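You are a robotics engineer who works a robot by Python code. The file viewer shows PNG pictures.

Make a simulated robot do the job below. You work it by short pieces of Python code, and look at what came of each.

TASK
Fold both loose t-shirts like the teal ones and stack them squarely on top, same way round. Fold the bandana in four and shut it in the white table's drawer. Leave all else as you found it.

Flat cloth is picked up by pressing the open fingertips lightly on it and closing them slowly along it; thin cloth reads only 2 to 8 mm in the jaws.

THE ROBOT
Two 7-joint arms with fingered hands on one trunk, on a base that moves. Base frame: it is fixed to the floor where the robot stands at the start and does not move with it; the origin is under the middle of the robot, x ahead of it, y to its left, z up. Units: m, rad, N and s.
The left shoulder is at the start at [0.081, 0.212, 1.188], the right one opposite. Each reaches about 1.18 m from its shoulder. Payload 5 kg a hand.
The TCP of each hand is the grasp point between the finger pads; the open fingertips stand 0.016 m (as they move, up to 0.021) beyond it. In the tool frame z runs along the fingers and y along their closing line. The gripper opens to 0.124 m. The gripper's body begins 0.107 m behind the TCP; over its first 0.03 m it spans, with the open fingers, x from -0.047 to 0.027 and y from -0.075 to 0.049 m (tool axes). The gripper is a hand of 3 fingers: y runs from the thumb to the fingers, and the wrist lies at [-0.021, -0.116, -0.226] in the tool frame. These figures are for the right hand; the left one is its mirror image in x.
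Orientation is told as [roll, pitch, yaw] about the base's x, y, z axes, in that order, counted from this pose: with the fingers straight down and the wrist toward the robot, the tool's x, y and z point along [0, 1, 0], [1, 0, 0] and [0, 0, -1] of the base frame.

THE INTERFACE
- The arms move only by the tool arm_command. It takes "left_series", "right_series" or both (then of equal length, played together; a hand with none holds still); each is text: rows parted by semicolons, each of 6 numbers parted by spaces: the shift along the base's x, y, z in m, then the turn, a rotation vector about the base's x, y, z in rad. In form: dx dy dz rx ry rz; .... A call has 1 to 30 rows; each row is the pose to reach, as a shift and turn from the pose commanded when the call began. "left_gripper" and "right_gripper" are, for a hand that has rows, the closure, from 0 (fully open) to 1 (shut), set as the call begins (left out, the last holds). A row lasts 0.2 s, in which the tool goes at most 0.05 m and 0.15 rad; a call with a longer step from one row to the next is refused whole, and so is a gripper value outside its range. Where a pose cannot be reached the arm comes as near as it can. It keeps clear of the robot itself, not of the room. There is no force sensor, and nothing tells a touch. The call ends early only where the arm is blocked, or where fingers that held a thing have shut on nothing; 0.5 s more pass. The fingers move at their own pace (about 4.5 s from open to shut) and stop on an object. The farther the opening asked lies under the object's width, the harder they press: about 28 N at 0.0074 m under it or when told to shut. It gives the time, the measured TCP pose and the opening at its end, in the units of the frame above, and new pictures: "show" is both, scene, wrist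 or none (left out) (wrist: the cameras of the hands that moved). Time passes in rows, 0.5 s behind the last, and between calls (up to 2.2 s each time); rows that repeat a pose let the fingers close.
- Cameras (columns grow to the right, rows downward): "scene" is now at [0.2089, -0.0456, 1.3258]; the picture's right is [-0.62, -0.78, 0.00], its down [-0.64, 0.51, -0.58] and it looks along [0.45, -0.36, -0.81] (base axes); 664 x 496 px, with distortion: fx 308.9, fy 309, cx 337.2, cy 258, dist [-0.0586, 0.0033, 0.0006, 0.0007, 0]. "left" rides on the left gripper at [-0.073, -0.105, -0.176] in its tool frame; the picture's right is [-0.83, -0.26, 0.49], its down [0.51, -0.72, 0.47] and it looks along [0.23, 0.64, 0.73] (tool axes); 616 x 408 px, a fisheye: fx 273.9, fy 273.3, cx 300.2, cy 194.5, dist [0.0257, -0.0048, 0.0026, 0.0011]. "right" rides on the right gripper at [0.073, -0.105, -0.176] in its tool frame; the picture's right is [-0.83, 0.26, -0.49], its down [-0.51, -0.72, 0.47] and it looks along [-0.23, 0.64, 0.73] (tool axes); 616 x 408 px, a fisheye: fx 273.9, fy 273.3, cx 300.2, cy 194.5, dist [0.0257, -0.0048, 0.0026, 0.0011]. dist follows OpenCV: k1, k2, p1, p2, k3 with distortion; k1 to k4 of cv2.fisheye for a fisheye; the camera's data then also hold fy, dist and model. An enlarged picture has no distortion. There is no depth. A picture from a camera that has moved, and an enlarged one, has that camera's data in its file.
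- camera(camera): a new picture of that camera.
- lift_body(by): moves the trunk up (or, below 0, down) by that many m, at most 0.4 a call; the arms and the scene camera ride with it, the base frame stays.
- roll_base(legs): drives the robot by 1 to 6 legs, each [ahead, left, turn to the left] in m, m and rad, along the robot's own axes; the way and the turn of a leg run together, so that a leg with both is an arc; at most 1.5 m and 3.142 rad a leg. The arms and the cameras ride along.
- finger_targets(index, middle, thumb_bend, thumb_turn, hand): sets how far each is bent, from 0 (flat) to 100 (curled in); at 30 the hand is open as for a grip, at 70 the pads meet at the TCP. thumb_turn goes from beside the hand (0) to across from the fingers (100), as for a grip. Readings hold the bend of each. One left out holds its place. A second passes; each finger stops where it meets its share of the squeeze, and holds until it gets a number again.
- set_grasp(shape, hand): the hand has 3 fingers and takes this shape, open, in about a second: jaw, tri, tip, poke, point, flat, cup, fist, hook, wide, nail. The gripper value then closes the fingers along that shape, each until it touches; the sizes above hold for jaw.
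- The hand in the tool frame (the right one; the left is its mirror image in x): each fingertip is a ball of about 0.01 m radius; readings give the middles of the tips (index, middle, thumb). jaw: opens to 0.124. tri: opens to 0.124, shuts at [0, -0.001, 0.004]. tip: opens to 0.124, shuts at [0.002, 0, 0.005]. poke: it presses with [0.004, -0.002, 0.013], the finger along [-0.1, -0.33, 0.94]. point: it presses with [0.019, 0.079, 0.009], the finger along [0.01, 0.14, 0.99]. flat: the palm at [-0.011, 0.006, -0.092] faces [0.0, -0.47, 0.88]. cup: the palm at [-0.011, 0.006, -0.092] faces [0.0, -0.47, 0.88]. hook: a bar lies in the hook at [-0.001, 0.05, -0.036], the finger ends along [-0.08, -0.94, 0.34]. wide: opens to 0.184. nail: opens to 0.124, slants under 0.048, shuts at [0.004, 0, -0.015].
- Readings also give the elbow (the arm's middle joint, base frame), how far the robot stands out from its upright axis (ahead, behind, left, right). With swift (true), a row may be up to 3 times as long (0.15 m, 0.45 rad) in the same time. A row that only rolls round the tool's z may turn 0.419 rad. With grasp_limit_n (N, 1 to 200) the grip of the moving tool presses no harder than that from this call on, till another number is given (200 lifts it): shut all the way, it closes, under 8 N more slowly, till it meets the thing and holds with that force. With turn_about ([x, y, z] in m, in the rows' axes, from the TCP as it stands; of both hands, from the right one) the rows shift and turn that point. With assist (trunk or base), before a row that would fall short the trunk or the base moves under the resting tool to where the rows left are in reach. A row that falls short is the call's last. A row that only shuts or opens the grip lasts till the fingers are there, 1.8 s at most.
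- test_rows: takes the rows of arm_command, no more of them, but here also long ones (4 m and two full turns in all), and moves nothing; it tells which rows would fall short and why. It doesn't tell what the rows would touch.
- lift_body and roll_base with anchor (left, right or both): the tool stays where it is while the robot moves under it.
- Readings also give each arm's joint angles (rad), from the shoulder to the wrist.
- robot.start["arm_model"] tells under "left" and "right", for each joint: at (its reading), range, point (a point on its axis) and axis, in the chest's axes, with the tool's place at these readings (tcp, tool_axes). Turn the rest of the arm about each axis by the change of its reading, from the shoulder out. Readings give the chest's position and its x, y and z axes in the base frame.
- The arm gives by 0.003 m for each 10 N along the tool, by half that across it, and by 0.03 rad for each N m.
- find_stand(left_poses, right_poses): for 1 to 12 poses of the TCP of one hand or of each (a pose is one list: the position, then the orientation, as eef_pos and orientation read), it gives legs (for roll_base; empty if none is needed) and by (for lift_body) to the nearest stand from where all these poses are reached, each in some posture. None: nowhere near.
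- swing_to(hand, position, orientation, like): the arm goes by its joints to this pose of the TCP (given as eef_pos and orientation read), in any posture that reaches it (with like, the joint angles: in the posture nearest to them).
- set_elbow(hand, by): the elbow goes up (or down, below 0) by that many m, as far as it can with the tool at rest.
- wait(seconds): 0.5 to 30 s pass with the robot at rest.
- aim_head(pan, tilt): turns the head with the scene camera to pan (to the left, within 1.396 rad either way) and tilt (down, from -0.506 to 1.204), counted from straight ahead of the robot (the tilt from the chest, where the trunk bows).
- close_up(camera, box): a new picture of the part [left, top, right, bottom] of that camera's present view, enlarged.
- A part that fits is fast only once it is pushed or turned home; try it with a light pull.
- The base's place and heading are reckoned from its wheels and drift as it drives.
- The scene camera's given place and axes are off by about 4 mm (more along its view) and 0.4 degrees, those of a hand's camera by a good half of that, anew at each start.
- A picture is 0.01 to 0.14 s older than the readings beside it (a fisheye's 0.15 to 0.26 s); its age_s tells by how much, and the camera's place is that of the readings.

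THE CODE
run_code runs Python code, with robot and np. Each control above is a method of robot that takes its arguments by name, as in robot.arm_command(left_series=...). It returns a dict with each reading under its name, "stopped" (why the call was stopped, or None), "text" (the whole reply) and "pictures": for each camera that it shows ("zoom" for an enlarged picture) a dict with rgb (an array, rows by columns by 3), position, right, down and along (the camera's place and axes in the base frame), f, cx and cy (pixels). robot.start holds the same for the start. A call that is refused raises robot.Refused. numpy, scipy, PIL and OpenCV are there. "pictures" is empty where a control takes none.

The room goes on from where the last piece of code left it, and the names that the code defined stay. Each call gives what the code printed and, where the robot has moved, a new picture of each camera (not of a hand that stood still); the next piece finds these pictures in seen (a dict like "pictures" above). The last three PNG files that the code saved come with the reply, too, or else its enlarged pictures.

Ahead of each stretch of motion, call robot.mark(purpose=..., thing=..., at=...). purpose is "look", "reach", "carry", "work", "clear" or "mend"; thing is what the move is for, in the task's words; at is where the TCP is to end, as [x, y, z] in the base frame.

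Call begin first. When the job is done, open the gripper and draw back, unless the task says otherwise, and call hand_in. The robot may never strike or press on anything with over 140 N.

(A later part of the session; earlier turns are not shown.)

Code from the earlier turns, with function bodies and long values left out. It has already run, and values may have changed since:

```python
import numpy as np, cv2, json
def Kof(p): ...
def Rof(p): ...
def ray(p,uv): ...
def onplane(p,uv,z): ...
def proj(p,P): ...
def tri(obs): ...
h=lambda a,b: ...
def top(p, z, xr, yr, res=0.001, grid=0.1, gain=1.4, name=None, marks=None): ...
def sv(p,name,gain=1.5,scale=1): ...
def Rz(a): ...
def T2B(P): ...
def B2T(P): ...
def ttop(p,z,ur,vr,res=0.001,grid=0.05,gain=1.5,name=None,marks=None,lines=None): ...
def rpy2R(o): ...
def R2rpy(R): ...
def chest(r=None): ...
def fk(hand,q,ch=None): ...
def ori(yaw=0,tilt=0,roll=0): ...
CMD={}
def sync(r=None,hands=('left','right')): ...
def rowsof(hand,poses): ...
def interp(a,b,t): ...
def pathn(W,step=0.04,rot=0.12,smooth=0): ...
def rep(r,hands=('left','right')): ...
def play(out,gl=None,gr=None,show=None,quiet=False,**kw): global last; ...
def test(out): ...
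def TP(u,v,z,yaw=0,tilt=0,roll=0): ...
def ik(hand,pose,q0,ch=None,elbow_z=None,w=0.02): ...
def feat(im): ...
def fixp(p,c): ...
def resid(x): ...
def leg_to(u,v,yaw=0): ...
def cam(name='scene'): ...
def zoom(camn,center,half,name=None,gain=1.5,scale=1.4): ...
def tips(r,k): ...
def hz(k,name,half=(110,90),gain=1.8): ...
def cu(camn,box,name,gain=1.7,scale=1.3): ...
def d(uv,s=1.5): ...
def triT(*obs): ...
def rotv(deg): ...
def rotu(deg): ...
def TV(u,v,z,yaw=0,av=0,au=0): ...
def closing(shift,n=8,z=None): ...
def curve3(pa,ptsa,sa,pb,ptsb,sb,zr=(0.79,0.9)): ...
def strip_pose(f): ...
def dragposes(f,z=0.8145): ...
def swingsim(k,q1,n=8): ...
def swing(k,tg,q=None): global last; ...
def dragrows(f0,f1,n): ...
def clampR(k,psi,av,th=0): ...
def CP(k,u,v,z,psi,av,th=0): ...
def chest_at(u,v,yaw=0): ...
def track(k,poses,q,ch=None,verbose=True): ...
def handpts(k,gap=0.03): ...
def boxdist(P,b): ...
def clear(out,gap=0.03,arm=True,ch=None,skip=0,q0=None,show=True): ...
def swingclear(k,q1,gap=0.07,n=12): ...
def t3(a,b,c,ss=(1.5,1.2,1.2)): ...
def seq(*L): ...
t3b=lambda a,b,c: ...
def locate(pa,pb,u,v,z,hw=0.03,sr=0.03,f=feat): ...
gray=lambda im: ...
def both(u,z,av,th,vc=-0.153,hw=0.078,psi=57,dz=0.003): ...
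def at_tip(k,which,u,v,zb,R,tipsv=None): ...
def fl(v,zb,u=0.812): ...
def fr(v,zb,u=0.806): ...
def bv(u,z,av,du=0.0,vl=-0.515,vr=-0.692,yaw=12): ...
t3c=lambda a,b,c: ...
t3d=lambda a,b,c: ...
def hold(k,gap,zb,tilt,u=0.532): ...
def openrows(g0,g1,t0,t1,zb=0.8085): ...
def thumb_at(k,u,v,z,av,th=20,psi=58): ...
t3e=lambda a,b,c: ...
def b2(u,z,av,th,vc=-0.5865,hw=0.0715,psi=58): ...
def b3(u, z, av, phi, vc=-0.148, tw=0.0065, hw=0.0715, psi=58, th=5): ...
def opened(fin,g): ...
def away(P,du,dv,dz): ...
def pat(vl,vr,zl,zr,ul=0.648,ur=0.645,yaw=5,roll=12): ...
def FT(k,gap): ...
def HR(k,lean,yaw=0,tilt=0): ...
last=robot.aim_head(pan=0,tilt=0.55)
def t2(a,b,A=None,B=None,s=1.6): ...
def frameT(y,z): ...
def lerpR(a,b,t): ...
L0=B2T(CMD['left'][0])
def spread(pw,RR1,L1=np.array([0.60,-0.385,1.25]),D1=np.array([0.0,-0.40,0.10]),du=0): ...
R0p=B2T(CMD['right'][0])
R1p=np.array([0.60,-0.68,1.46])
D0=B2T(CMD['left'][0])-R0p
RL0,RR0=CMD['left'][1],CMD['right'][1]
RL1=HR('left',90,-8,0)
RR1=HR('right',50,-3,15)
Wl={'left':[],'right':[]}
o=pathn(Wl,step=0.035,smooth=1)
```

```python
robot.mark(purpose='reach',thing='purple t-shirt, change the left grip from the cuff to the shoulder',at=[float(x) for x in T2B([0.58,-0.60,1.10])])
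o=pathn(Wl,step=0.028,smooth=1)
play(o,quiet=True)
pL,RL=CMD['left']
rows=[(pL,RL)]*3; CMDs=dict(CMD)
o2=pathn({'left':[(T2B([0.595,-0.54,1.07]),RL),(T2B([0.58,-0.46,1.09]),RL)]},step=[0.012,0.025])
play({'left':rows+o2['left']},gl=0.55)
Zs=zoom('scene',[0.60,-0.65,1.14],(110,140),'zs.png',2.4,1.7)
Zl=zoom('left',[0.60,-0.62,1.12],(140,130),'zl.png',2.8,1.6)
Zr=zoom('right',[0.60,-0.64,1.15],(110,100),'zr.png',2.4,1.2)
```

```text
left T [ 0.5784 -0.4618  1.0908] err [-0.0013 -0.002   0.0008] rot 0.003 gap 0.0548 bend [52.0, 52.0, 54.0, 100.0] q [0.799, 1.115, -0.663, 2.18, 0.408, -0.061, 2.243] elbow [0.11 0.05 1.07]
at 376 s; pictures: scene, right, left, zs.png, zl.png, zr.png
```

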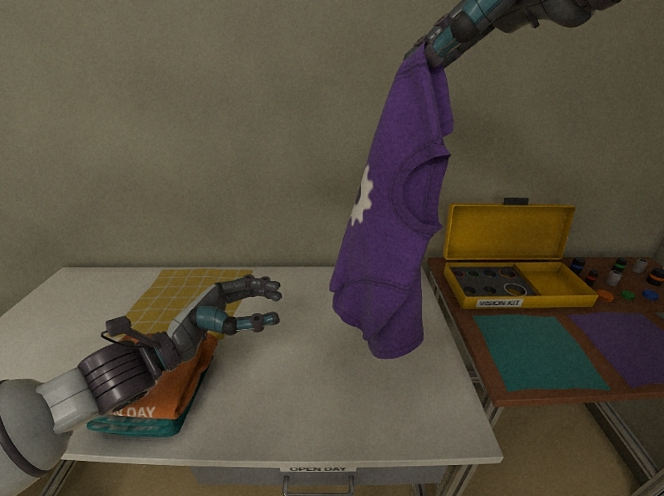

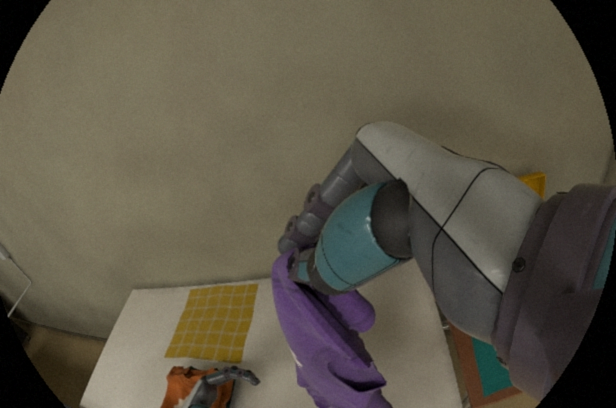

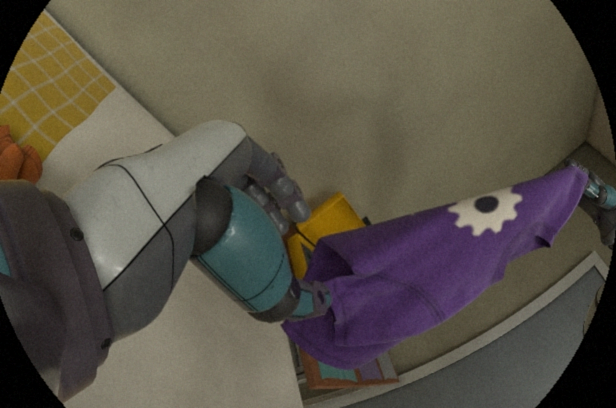

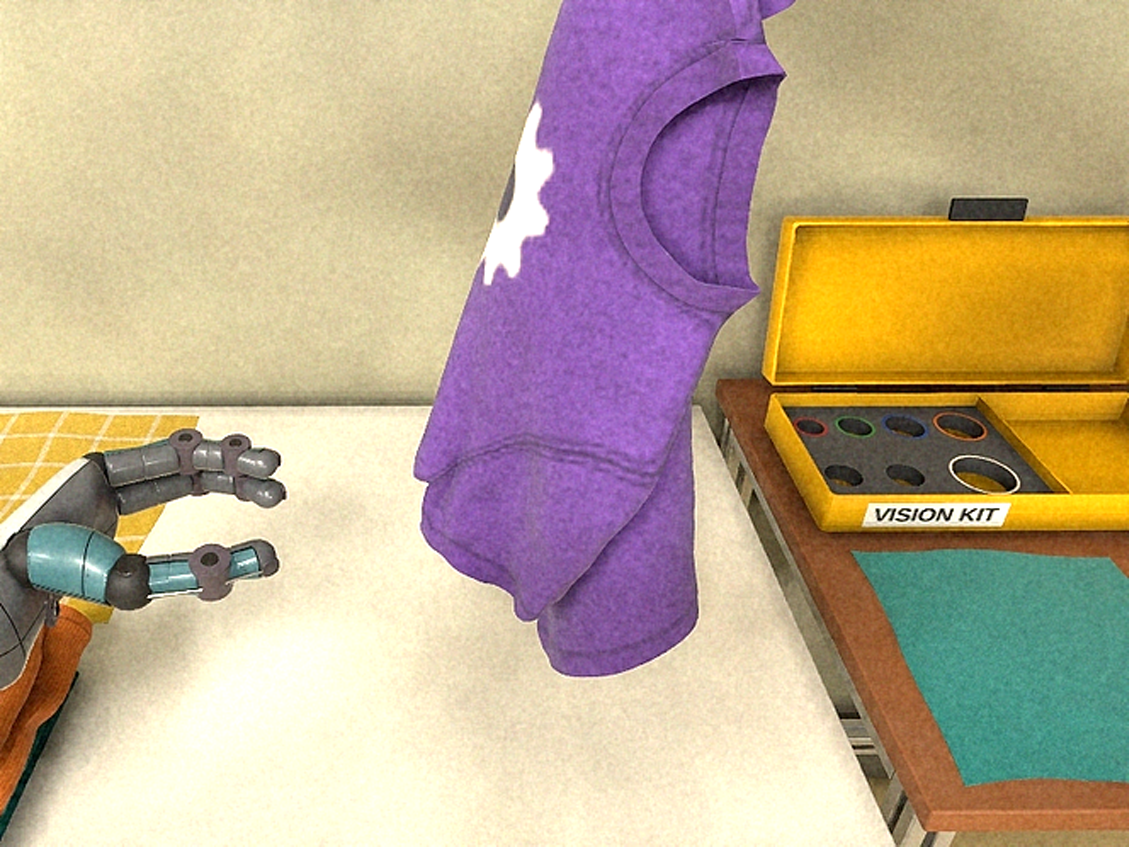

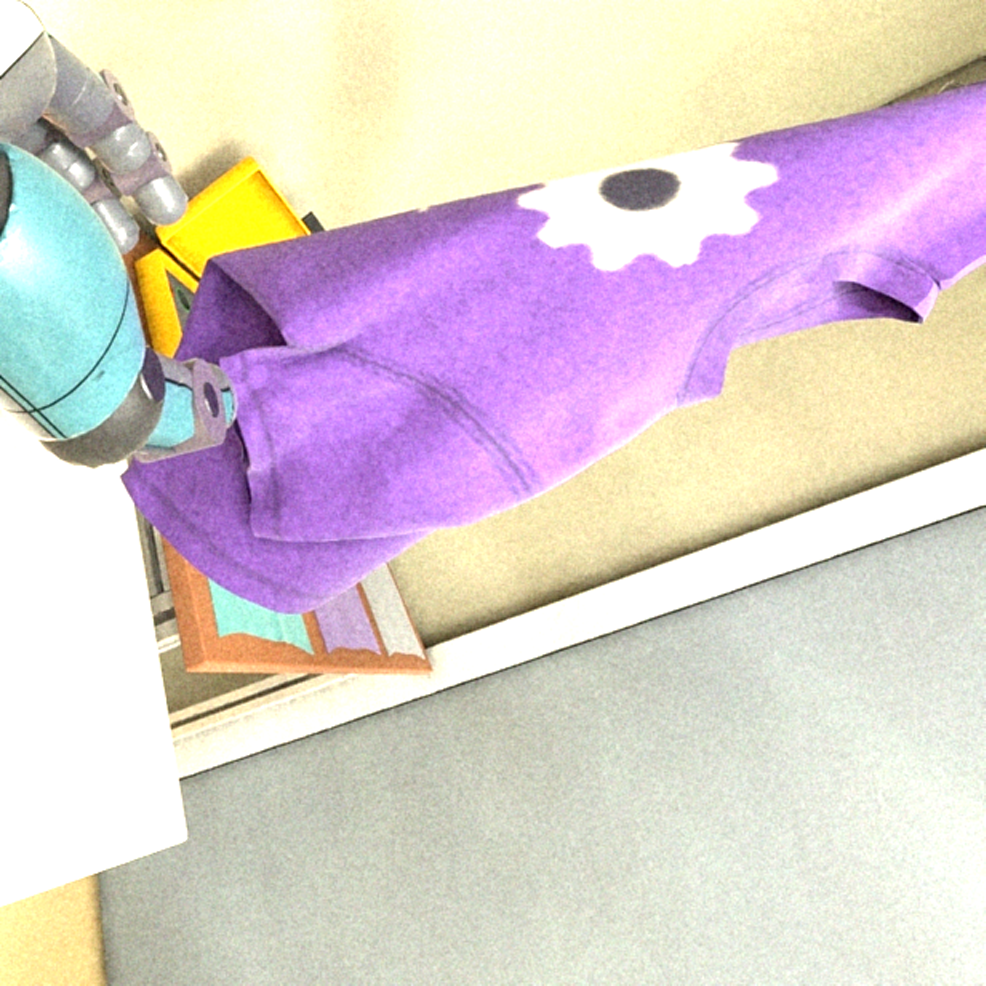

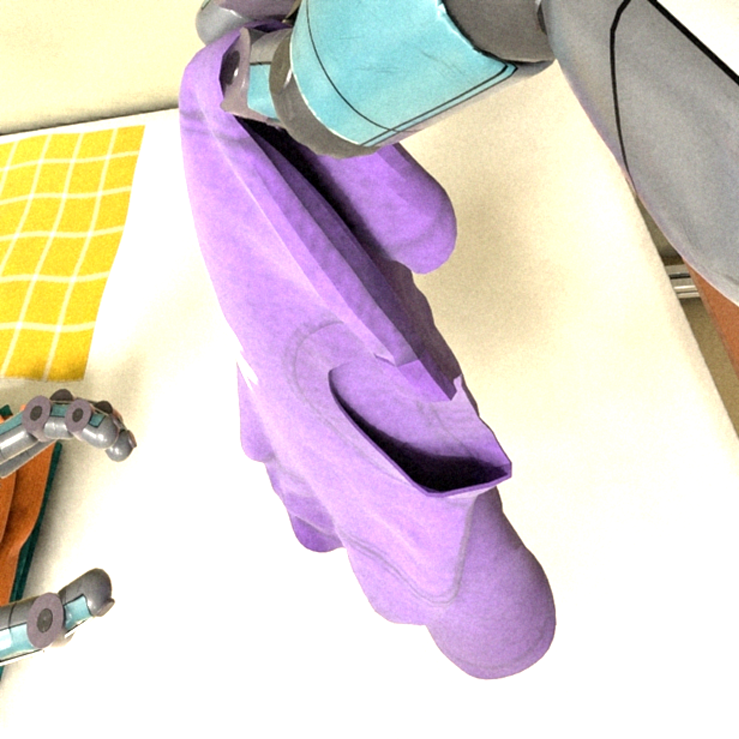

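```python
S=(1.7,1.2,1.6)
sh=t3((657,475),(458,600),(528,495),S); print('shoulder',sh)
mid=t3((530,440),(365,550),(430,385),S); print('armhole mid',mid)
print('armpit',t3((425,482),(268,462),(290,345),S))
cuff=t3((527,620),(415,622),(255,537),S); print('cuff top',cuff)
nk=t3((760,291),(508,476),(722,396),S); print('neck L',nk)
print('neck R',t3((786,76),(457,395),(922,322),S))
print('hem low',t3((565,673),None,(122,478),S))
print(B2T(CMD['right'][0]))
```

```text
shoulder (array([ 0.5295, -0.6916,  1.1581]), array([0.0029, 0.0021, 0.002 ]))
armhole mid (array([ 0.5645, -0.6358,  1.1458]), array([0.0098, 0.0191, 0.011 ]))
armpit (array([ 0.5982, -0.5746,  1.0979]), array([0.0073, 0.0066, 0.0027]))
cuff top (array([ 0.5462, -0.6422,  1.0279]), array([0.0125, 0.0121, 0.0011]))
neck L (array([ 0.5436, -0.7271,  1.2637]), array([0.0087, 0.003 , 0.0074]))
neck R (array([ 0.5405, -0.7199,  1.3565]), array([0.0028, 0.0004, 0.0026]))
hem low (array([ 0.6073, -0.666 ,  0.9304]), array([0.0115, 0.0115]))
[ 0.6  -0.68  1.46]
at 376 s; pictures: none, as the robot has not moved
```

```python
def plan(yawR,P=(0.68,-0.60,1.46),back=0.09,up=0.2):
    Rr=Rz(np.radians(yawR))@CMD['right'][1]; Ry=Rz(np.radians(yawR))
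    off=Ry@(np.array([0.532,-0.69,1.152])-B2T(CMD['right'][0])); w=Ry@np.array([0.52,0.85,0]); n=np.array([-w[1],w[0],0])
    G=np.array(P)+off+0.022*w
    Rl=frameT(n,w+np.array([0,0,up]))
    return {'right':(T2B(P),Rr),'left':(T2B(G)-back*Rl[:,2],Rl)},G
for yawR,P in ((-60,(0.70,-0.60,1.46)),(-75,(0.70,-0.60,1.46)),(-75,(0.72,-0.62,1.42))):
    E,G=plan(yawR,P); 
    mid={'right':interp(CMD['right'],E['right'],0.5),'left':(T2B([0.54,-0.45,1.12]),lerpR(CMD['left'][1],E['left'][1],0.5))}
    o=pathn(seq(mid,E),step=0.025,rot=0.09,smooth=1); print(yawR,G.round(3),B2T(E['left'][0]).round(3)); test(o); clear(o,gap=0.056)
```

```text
-60 [ 0.679 -0.547  1.152] [ 0.591 -0.544  1.134]
16 rows: every row is in reach
left fingertips at the last pose, as now bent (base frame): [[0.655, -0.428, 1.144], [0.66, -0.428, 1.12], [0.665, -0.505, 1.135]]
right fingertips at the last pose, as now bent (base frame): [[0.784, -0.503, 1.465], [0.769, -0.511, 1.445], [0.772, -0.494, 1.455]]
left clear {} ik worst 0.0061 q end [ 0.42 -0.3  -0.52  2.13 -1.62 -0.99  2.55]
right clear {} ik worst 0.0 q end [ 2.69  0.39 -1.74  1.81  1.08 -1.87  2.72]
-75 [ 0.694 -0.543  1.152] [ 0.609 -0.518  1.134]
16 rows: every row is in reach
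left fingertips at the last pose, as now bent (base frame): [[0.678, -0.4, 1.144], [0.684, -0.401, 1.12], [0.669, -0.477, 1.135]]
right fingertips at the last pose, as now bent (base frame): [[0.784, -0.505, 1.465], [0.768, -0.509, 1.445], [0.775, -0.493, 1.455]]
left clear {} ik worst 0.0 q end [ 0.4  -0.22 -0.38  2.25 -1.17 -0.75  2.32]
right clear {} ik worst 0.0 q end [ 2.77  0.25 -1.88  1.66  1.24 -1.98  2.89]
-75 [ 0.714 -0.563  1.112] [ 0.629 -0.538  1.094]
16 rows: every row is in reach
left fingertips at the last pose, as now bent (base frame): [[0.701, -0.417, 1.104], [0.707, -0.418, 1.08], [0.691, -0.494, 1.095]]
right fingertips at the last pose, as now bent (base frame): [[0.807, -0.522, 1.425], [0.79, -0.526, 1.405], [0.798, -0.51, 1.415]]
left clear {} ik worst 0.0 q end [ 0.37 -0.28 -0.35  2.14 -1.31 -0.64  2.45]
right clear {} ik worst 0.0 q end [ 2.69  0.29 -1.87  1.7   1.16 -1.98  2.9 ]
at 376 s; pictures: scene
```

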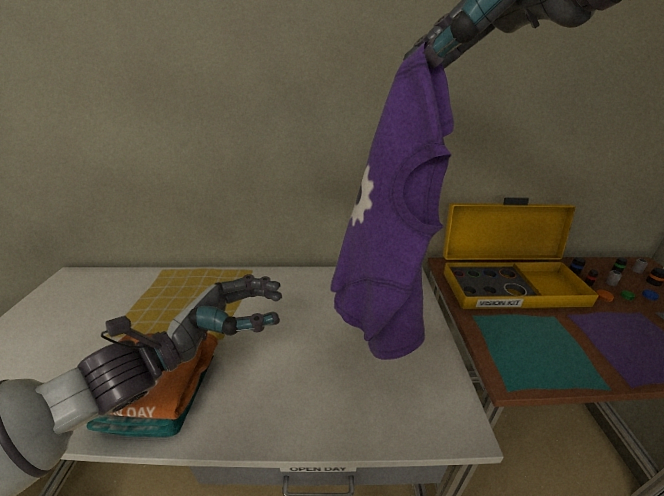

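```python
E,G=plan(-68,(0.71,-0.58,1.46),back=0.10)
E['left']=(E['left'][0]+T2B([0,0.02,0])-T2B([0,0,0]),Rz(np.radians(-15))@E['left'][1])
mid={'right':interp(CMD['right'],E['right'],0.5),'left':(T2B([0.55,-0.45,1.115]),lerpR(CMD['left'][1],E['left'][1],0.5))}
o=pathn(seq(mid,E),step=0.02,rot=0.075,smooth=1); test(o); clear(o,gap=0.056)
play(o)
Zs=zoom('scene',[0.68,-0.54,1.17],(90,100),'zs.png',2.4,1.7)
Zl=zoom('left',[0.68,-0.54,1.15],(140,130),'zl.png',2.8,1.6)
Zr=zoom('right',[0.68,-0.54,1.15],(90,80),'zr.png',2.4,1.2)
```

```text
16 rows: every row is in reach
left fingertips at the last pose, as now bent (base frame): [[0.67, -0.373, 1.142], [0.676, -0.375, 1.118], [0.65, -0.448, 1.133]]
right fingertips at the last pose, as now bent (base frame): [[0.791, -0.483, 1.465], [0.775, -0.489, 1.445], [0.78, -0.472, 1.455]]
left clear {} ik worst 0.0 q end [ 0.39 -0.09 -0.31  2.33 -0.85 -0.71  2.2 ]
right clear {} ik worst 0.0 q end [ 2.68  0.28 -1.76  1.68  1.11 -1.97  2.79]
left T [ 0.5997 -0.4903  1.1333] err [-0.0001 -0.0022  0.001 ] rot 0.007 gap 0.0548 bend [52.0, 52.0, 54.0, 100.0] q [0.433, 0.035, -0.382, 2.337, -0.887, -0.817, 2.32] elbow [ 0.04 -0.37  0.79]
right T [ 0.71   -0.5819  1.46  ] err [ 0.0002 -0.0019  0.    ] rot 0.005 gap 0.0 bend [70.0, 72.0, 70.0, 100.0] q [2.662, 0.288, -1.733, 1.686, 1.091, -1.984, 2.777] elbow [ 0.37 -0.9   1.55]
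at 382 s; pictures: scene, right, left, zs.png, zl.png, zr.png
```

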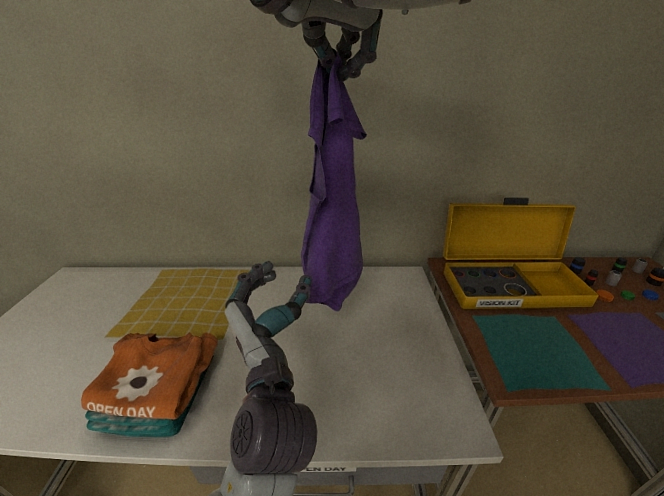

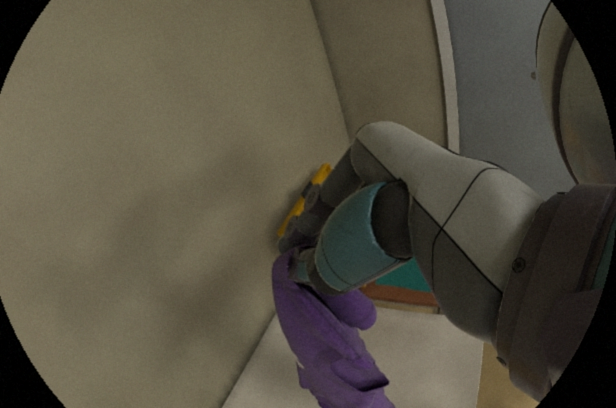

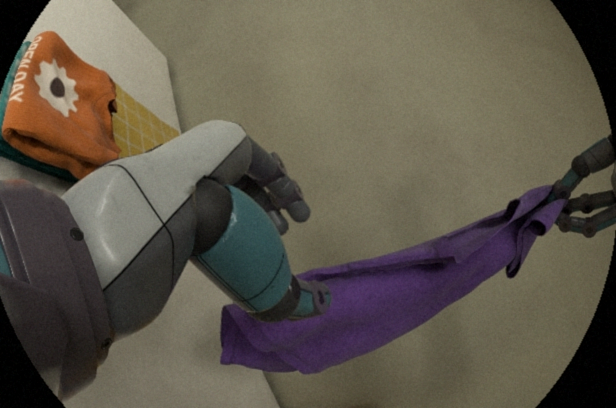

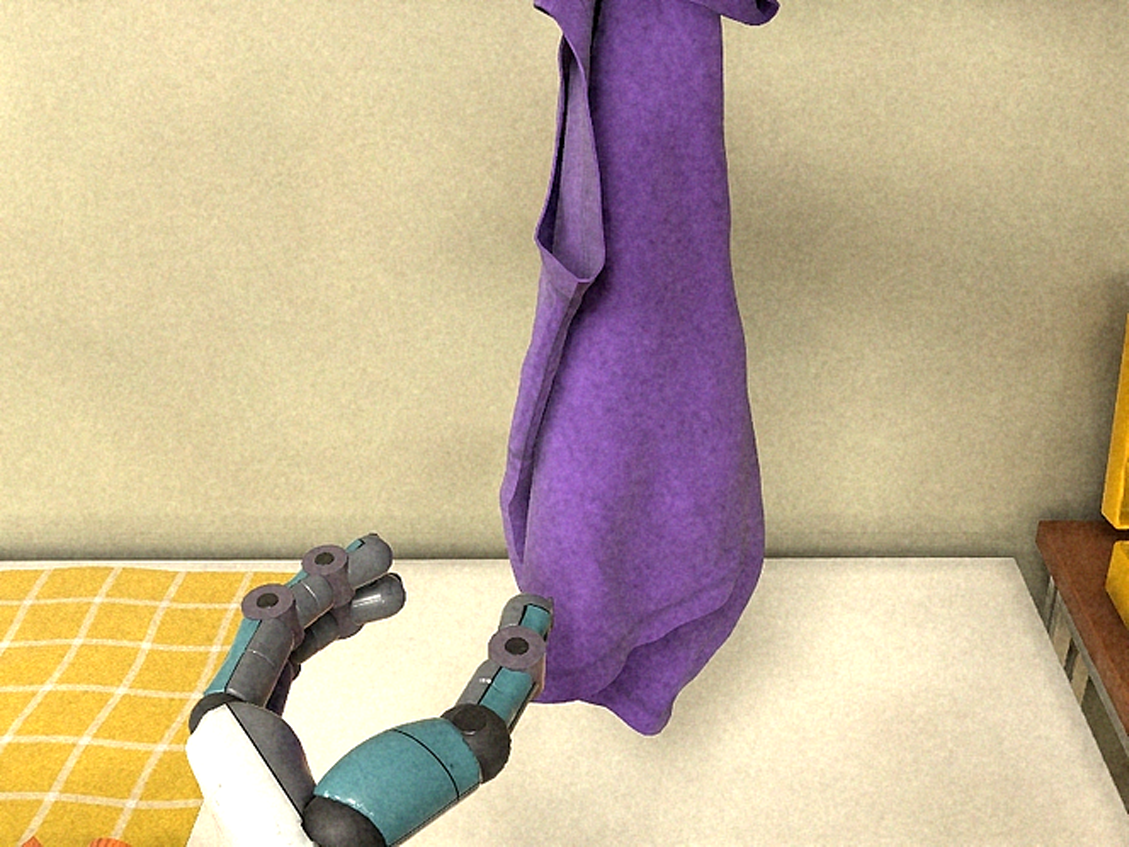

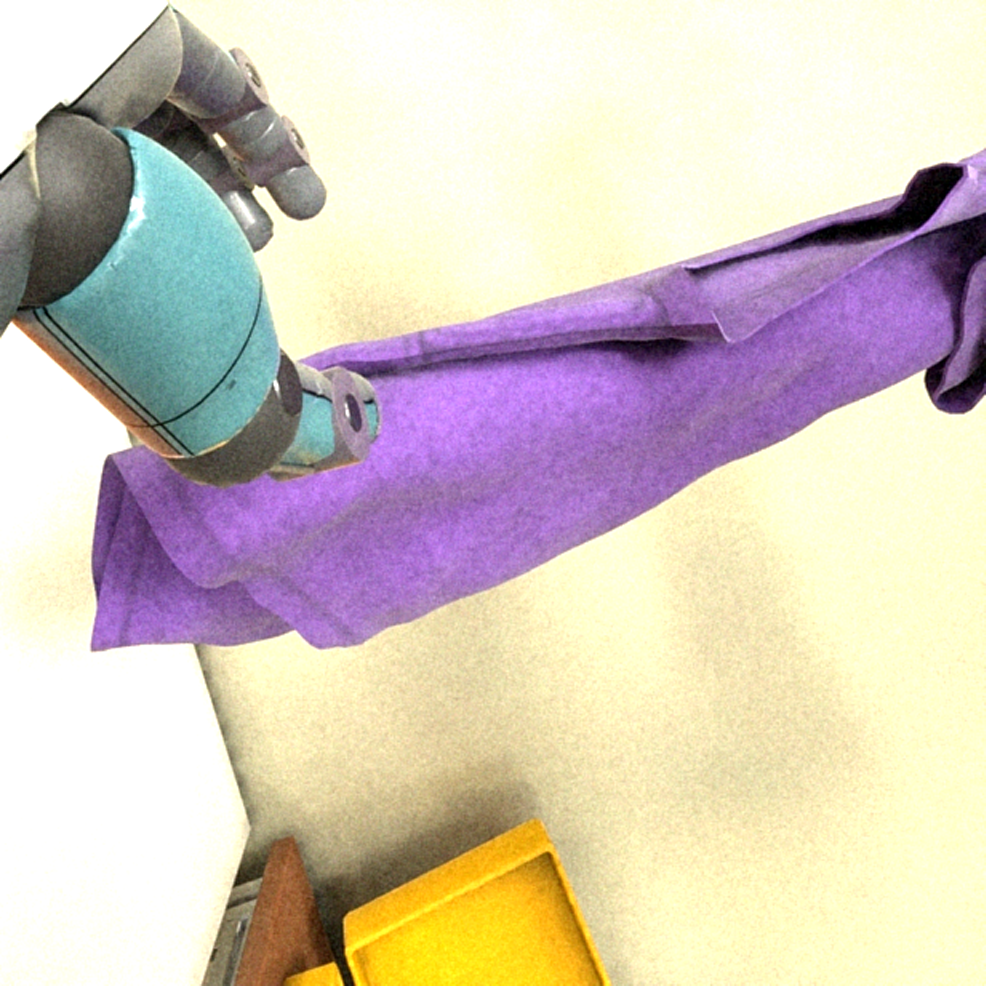

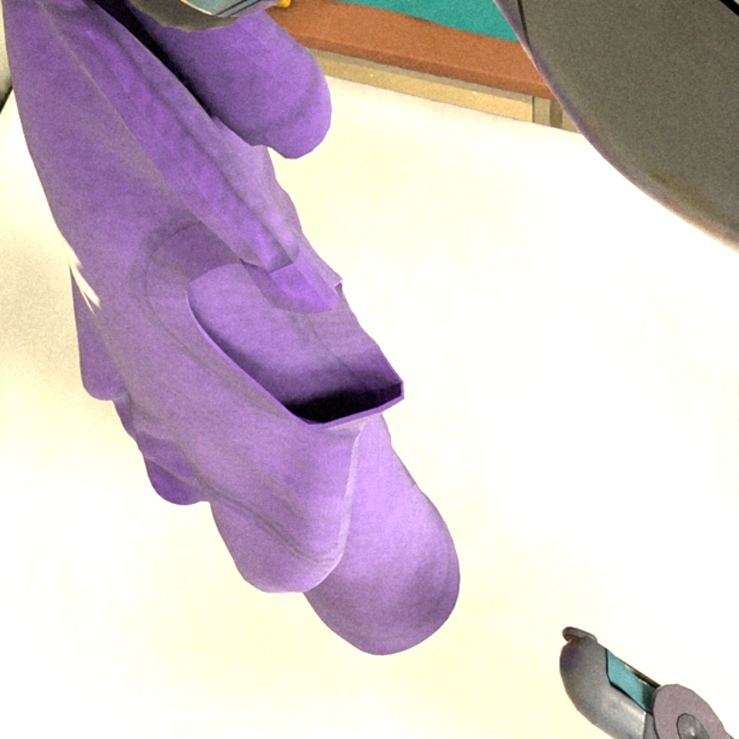

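```python
S=(1.7,1.2,1.6)
sh=t3((520,455),(338,562),(422,352),S); print('shoulder',sh)
print('neck L',t3((587,281),(402,398),(727,341),S))
print('rim low',t3((512,540),None,(330,362),S))
print(tips(last,'left'))
```

```text
shoulder (array([ 0.6715, -0.5219,  1.1593]), array([0.0042, 0.0024, 0.0065]))
neck L (array([ 0.6442, -0.5561,  1.2558]), array([0.0032, 0.0023, 0.005 ]))
rim low (array([ 0.6531, -0.5158,  1.1254]), array([0.0018, 0.0018]))
[[ 0.6183 -0.4576  1.1433]
 [ 0.6223 -0.4589  1.1188]
 [ 0.586  -0.5265  1.134 ]]
at 382 s; pictures: none, as the robot has not moved
```

```python
for name,uv in (('rim',(338,562)),('armhole',(250,510)),('armhole2',(210,480)),('lobe a',(390,430)),('lobe b',(415,485)),('lobe c',(445,530)),('lobe d',(458,590)),('lobe e',(380,653)),('lobe f',(310,600))):
    print(name,[B2T(onplane(Zr,[d(uv,1.2)],z))[0].round(3).tolist() for z in (1.2,1.15,1.05,0.97)])
print(B2T(Zr['position']))
print('lobe tip',t3((580,700),(380,653),(130,448),S), t3((745,600),None,(215,587),S))
```

```text
rim [[0.666, -0.515, 1.2], [0.673, -0.521, 1.15], [0.688, -0.533, 1.05], [0.7, -0.543, 0.97]]
armhole [[0.698, -0.515, 1.2], [0.709, -0.522, 1.15], [0.733, -0.534, 1.05], [0.751, -0.544, 0.97]]
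armhole2 [[0.715, -0.518, 1.2], [0.728, -0.524, 1.15], [0.755, -0.537, 1.05], [0.777, -0.547, 0.97]]
lobe a [[0.655, -0.557, 1.2], [0.661, -0.568, 1.15], [0.674, -0.591, 1.05], [0.684, -0.609, 0.97]]
lobe b [[0.644, -0.545, 1.2], [0.649, -0.555, 1.15], [0.659, -0.574, 1.05], [0.667, -0.59, 0.97]]
lobe c [[0.634, -0.537, 1.2], [0.637, -0.545, 1.15], [0.644, -0.563, 1.05], [0.65, -0.577, 0.97]]
lobe d [[0.628, -0.523, 1.2], [0.631, -0.531, 1.15], [0.637, -0.545, 1.05], [0.642, -0.556, 0.97]]
lobe e [[0.649, -0.499, 1.2], [0.655, -0.503, 1.15], [0.666, -0.512, 1.05], [0.674, -0.518, 0.97]]
lobe f [[0.673, -0.502, 1.2], [0.681, -0.506, 1.15], [0.698, -0.515, 1.05], [0.711, -0.522, 0.97]]
[ 0.6039 -0.4649  1.6084]
lobe tip (array([ 0.6697, -0.5247,  1.0226]), array([0.0169, 0.0108, 0.0078])) (array([ 0.8441, -0.6305,  0.9641]), array([0.0078, 0.0078]))
at 382 s; pictures: none, as the robot has not moved
```

```python
Rg=frameT((0.14,0.99,0),(0.99,-0.14,0.2)); Ft=FT('left',0.055)
def thumbpose(k,p,R,F): return (T2B(p)-R@F[2],R)
Wg=[thumbpose('left',[0.645,-0.538,1.136],Rg,Ft),thumbpose('left',[0.697,-0.540,1.146],Rg,Ft)]
o=pathn({'left':Wg},step=[0.018,0.012],rot=0.08,smooth=1); test(o)
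play(o)
Zs=zoom('scene',[0.68,-0.52,1.16],(50,45),'zs.png',2.4,1.5)
Zr=zoom('right',[0.68,-0.53,1.15],(55,50),'zr.png',2.2,1.2)
Zl=hz('left','zl.png',(80,70),2.8)
```

```text
9 rows: every row is in reach
left fingertips at the last pose, as now bent (base frame): [[0.759, -0.37, 1.155], [0.765, -0.37, 1.131], [0.76, -0.447, 1.146]]
left T [ 0.6987 -0.5029  1.1455] err [ 0.0004 -0.0015  0.0003] rot 0.006 gap 0.0548 bend [52.0, 52.0, 54.0, 100.0] q [0.787, 0.113, -0.602, 2.028, -1.157, -1.257, 2.609] elbow [ 0.2  -0.34  0.83]
at 387 s; pictures: scene, left, zs.png, zr.png, zl.png
```

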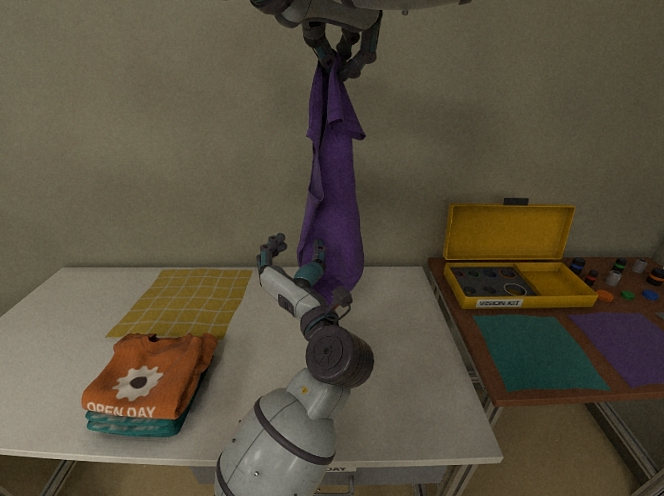

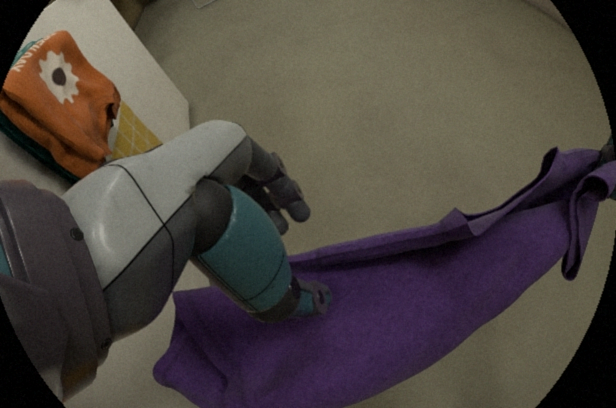

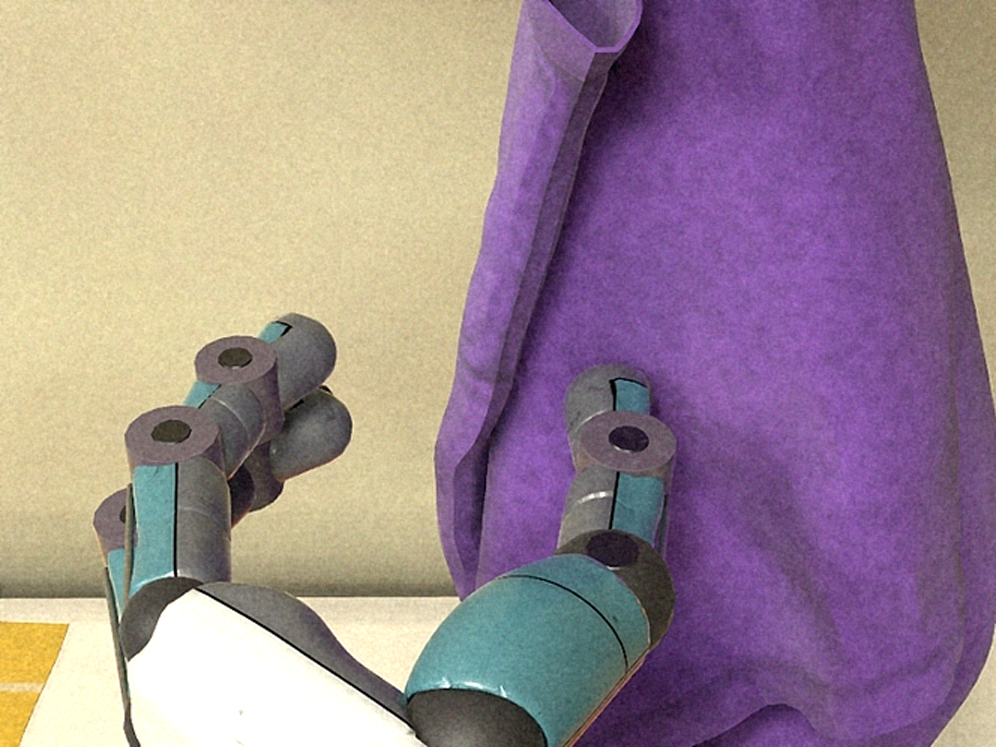

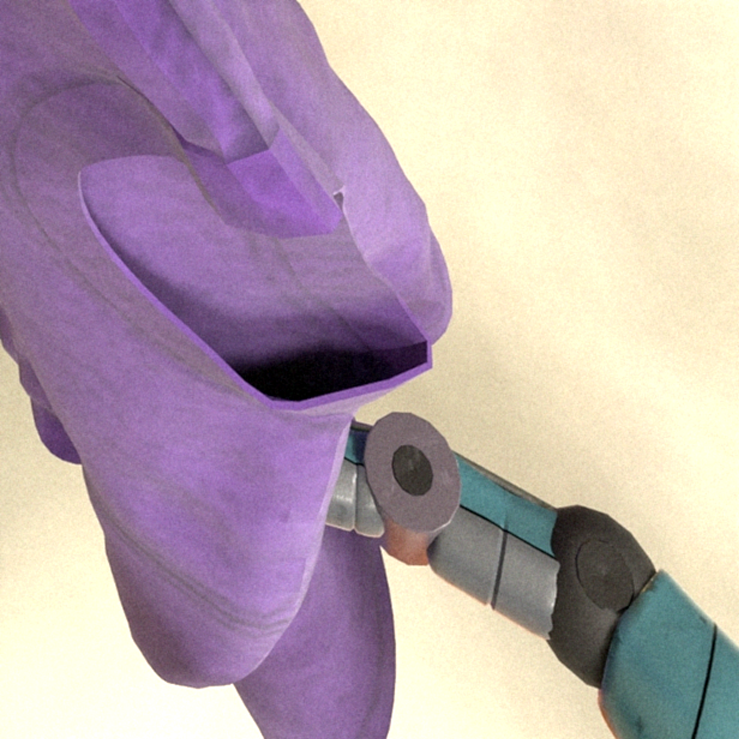

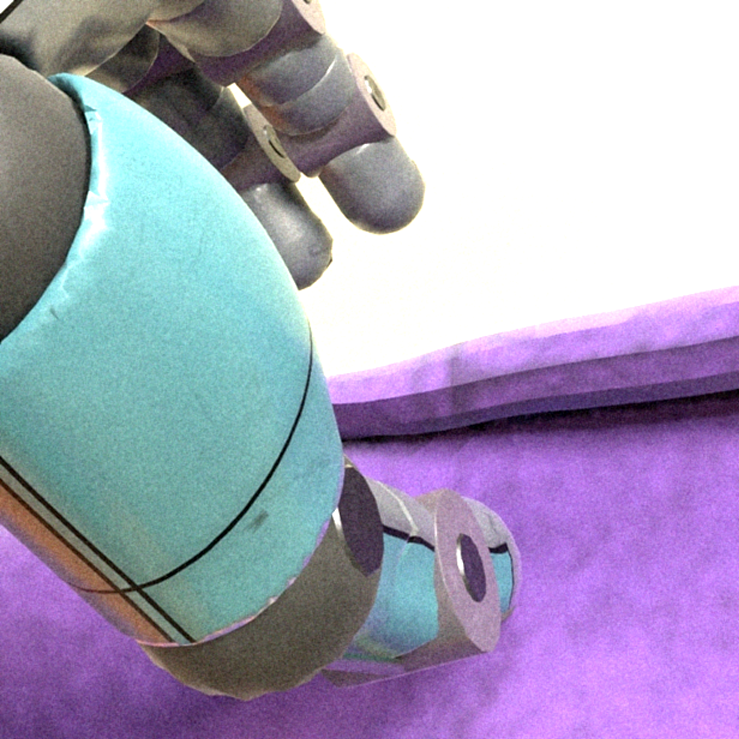

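```python
play(closing({'left':-0.016},n=12),gl=1.0)
Zs=zoom('scene',[0.68,-0.52,1.16],(50,45),'zs.png',2.4,1.3)
Zr=zoom('right',[0.68,-0.53,1.15],(55,50),'zr.png',2.2,1.2)
Lp,Rp=B2T(CMD['left'][0]),B2T(CMD['right'][0]); print(np.linalg.norm(Lp-Rp))
def spread2(RL1,RR1,c1=(0.56,-0.60,1.33),hw=0.175,pl=1.0,pr=1.3):
    RL0,RR0=CMD['left'][1],CMD['right'][1]; c0=(Lp+Rp)/2; D0=Lp-Rp; r0=np.linalg.norm(D0); Wl={'left':[],'right':[]}
    for t in np.linspace(0,1,9)[1:]:
        c=c0+(np.array(c1)-c0)*t; a0=np.arctan2(D0[1],-D0[2]); a=a0+(np.pi/2-a0)*t; r=r0+(2*hw-r0)*t**2
        D=np.array([D0[0]*(1-t),r*np.sin(a),-r*np.cos(a)])
        Wl['left'].append((T2B(c+D/2),lerpR(RL0,RL1,min(1,t*pl)))); Wl['right'].append((T2B(c-D/2),lerpR(RR0,RR1,min(1,t*pr))))
    return pathn(Wl,step=0.03,rot=0.11,smooth=1)
for pl in (1.0,1.5):
    o=spread2(HR('left',45,-3,18),HR('right',45,-3,18),pl=pl); r=robot.test_rows(**{k+'_series':rowsof(k,o[k][:30]) for k in o}); print(pl,len(o['left']),r['text'][:200].split('\n')[0]); clear(o,gap=0.004)
```

```text
left T [ 0.6954 -0.5186  1.1452] err [-0.0006 -0.0016  0.0003] rot 0.005 gap 0.0 bend [70.0, 71.0, 70.0, 100.0] q [0.787, 0.087, -0.62, 2.018, -1.183, -1.264, 2.608] elbow [ 0.2  -0.35  0.83]
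0.3216395589357997
1.0 16 every row is in reach
left clear {} ik worst 0.0 q end [ 1.4   0.93 -0.34  2.36  1.04 -1.44  1.51]
right clear {} ik worst 0.0 q end [ 2.54  1.36 -1.69  2.35  1.18 -0.87  1.71]
1.5 21 every row is in reach
left clear {} ik worst 0.0 q end [ 1.44  0.98 -0.4   2.36  1.06 -1.39  1.54]
right clear {} ik worst 0.0 q end [ 2.54  1.36 -1.69  2.35  1.18 -0.87  1.71]
at 391 s; pictures: scene, left, zs.png, zr.png
```

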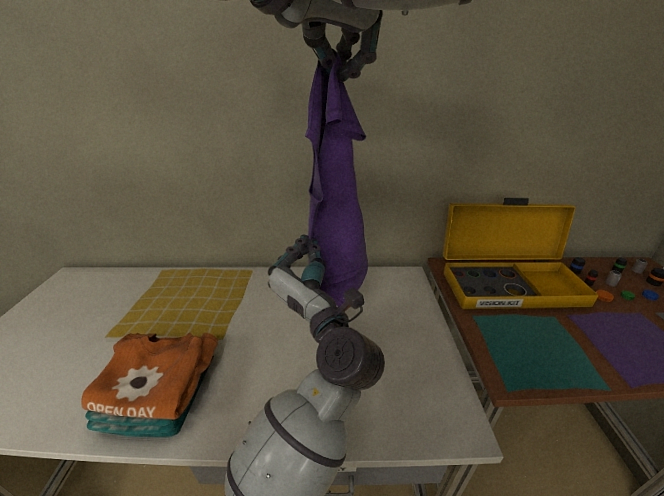

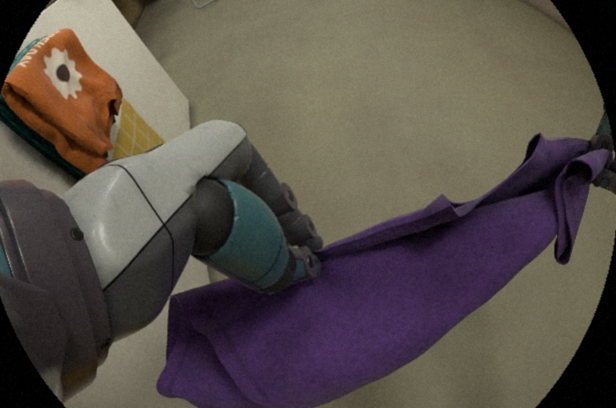

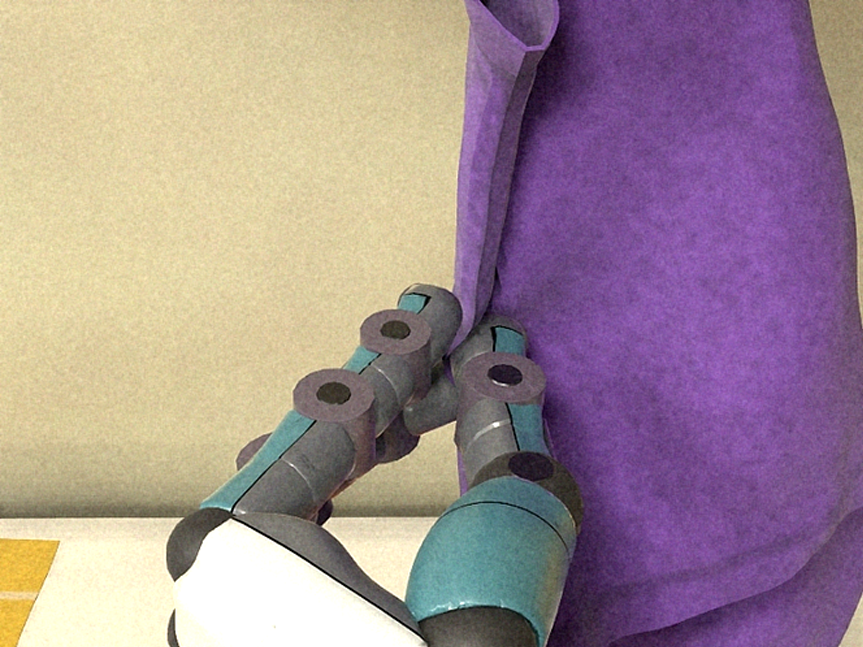

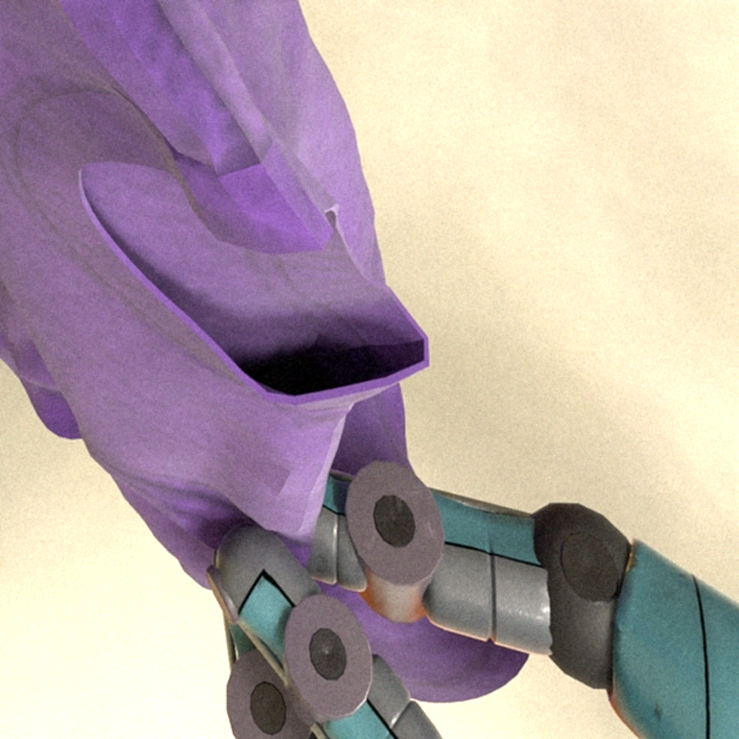

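```python
o=spread2(HR('left',38,-3,22),HR('right',38,-3,22),c1=(0.58,-0.60,1.33),hw=0.162,pl=1.1); test(o)
robot.mark(purpose='work',thing='purple t-shirt, open it out by both shoulders',at=[float(x) for x in o['left'][-1][0]])
play(o)
Zs=zoom('scene',[0.58,-0.60,1.13],(210,190),'zs.png',2.0,1.6)
Zr=zoom('right',[0.58,-0.60,1.22],(170,150),'zr.png',2.4,1.2)
Zl=zoom('left',[0.58,-0.60,1.22],(170,150),'zl.png',2.4,1.2)
```

```text
16 rows: every row is in reach
left fingertips at the last pose, as now bent (base frame): [[0.638, -0.371, 1.333], [0.632, -0.351, 1.317], [0.622, -0.369, 1.323]]
right fingertips at the last pose, as now bent (base frame): [[0.683, -0.673, 1.333], [0.683, -0.693, 1.317], [0.669, -0.68, 1.323]]
left T [ 0.579  -0.4402  1.3298] err [-0.0006 -0.0023 -0.0002] rot 0.002 gap 0.0 bend [70.0, 71.0, 70.0, 100.0] q [1.475, 0.822, -0.415, 2.353, 0.894, -1.583, 1.449] elbow [ 0.31 -0.03  1.13]
right T [ 0.5805 -0.7636  1.3287] err [ 0.0007 -0.0015 -0.0013] rot 0.007 gap 0.0 bend [70.0, 72.0, 70.0, 100.0] q [2.501, 1.276, -1.651, 2.339, 1.063, -0.979, 1.744] elbow [ 0.16 -1.24  1.35]
at 396 s; pictures: scene, right, left, zs.png, zr.png, zl.png
```

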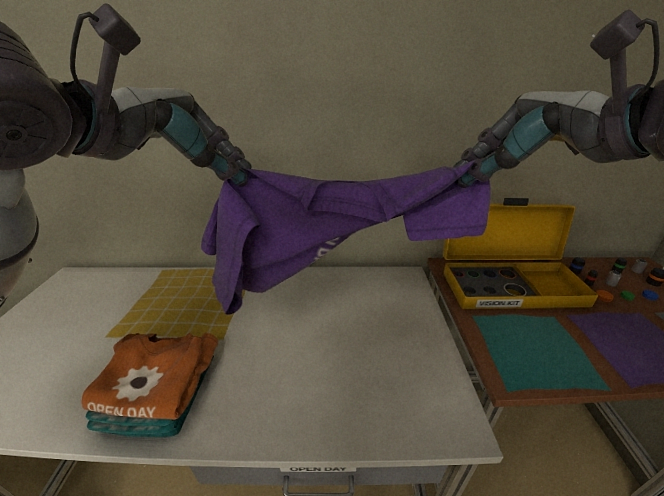

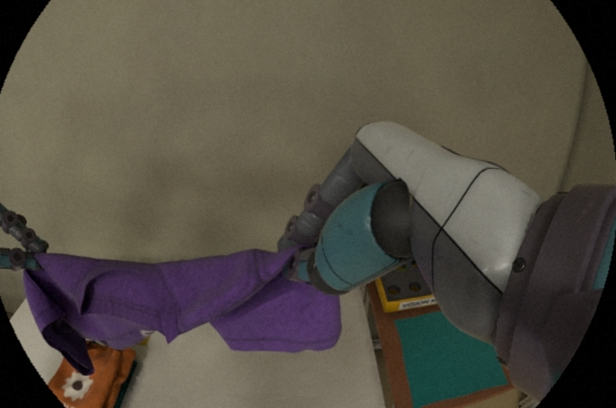

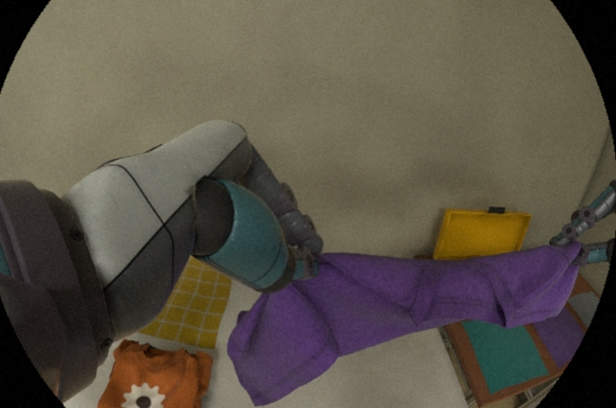

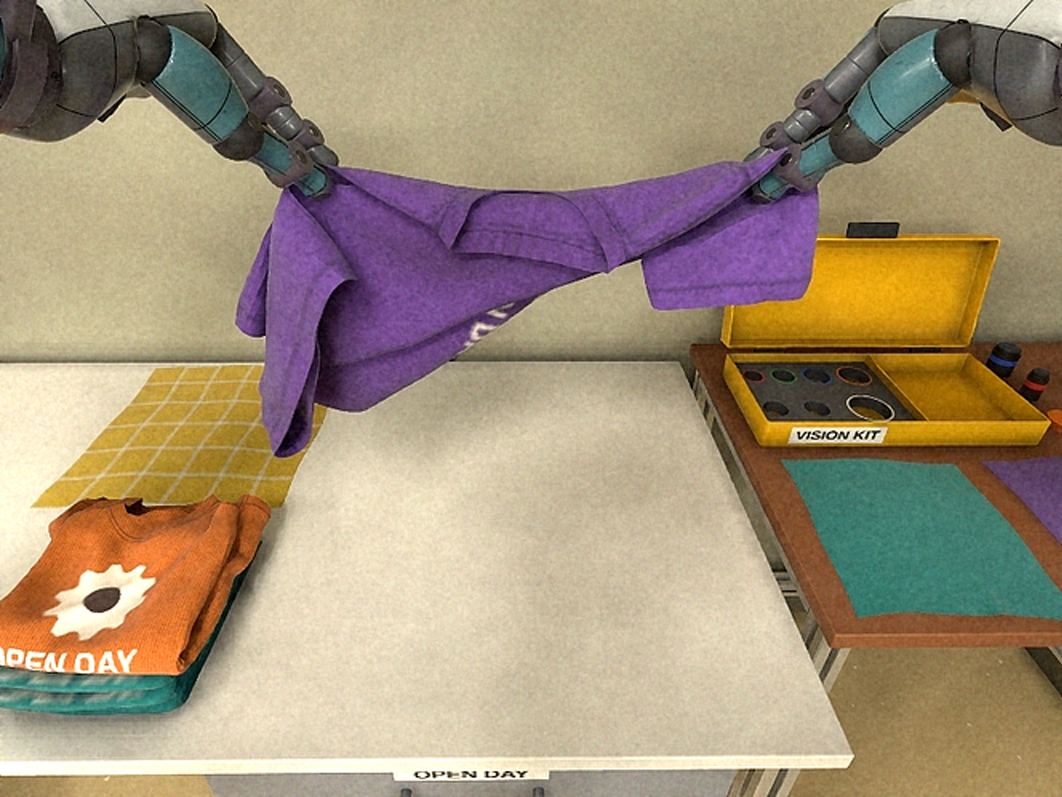

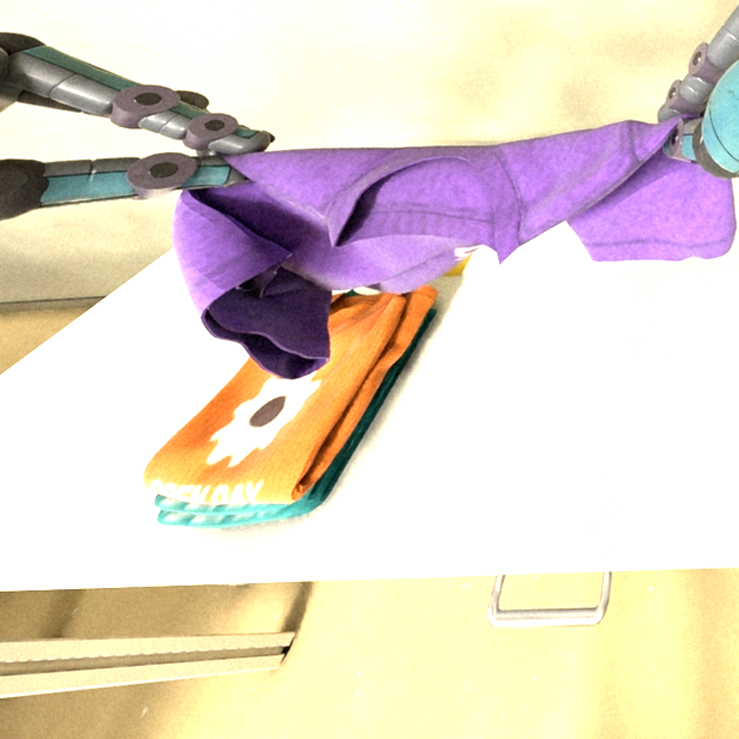

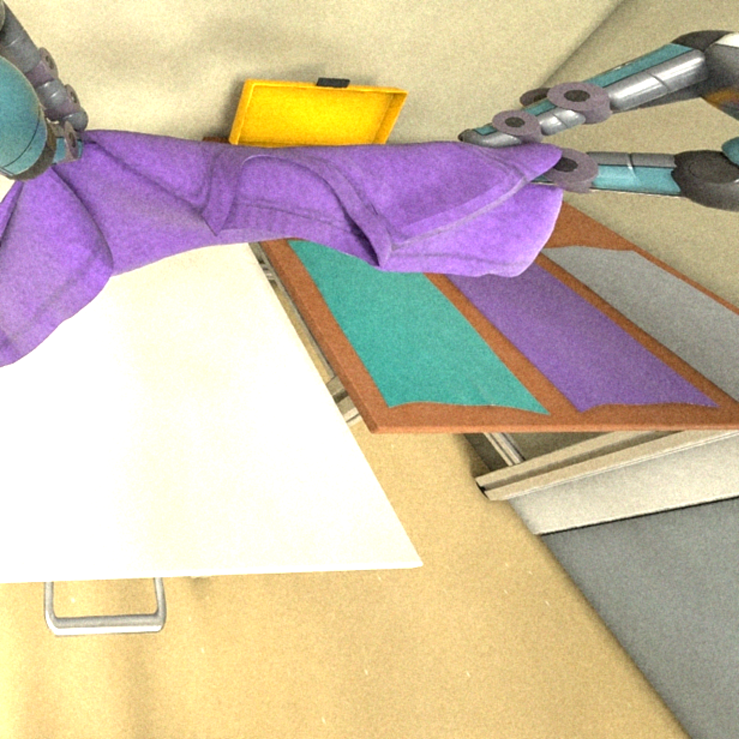

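```python
p=B2T(CMD['left'][0])
Zs=zoom('scene',p+[0,0,-0.02],(45,40),'zs.png',2.8,1.5)
Zr=zoom('right',p+[0,0,-0.02],(35,35),'zr.png',2.6,1.3)
Zl=zoom('left',p+[0,0,-0.01],(55,50),'zl.png',2.8,1.3)
```

```text
at 398 s; pictures: zs.png, zr.png, zl.png
```

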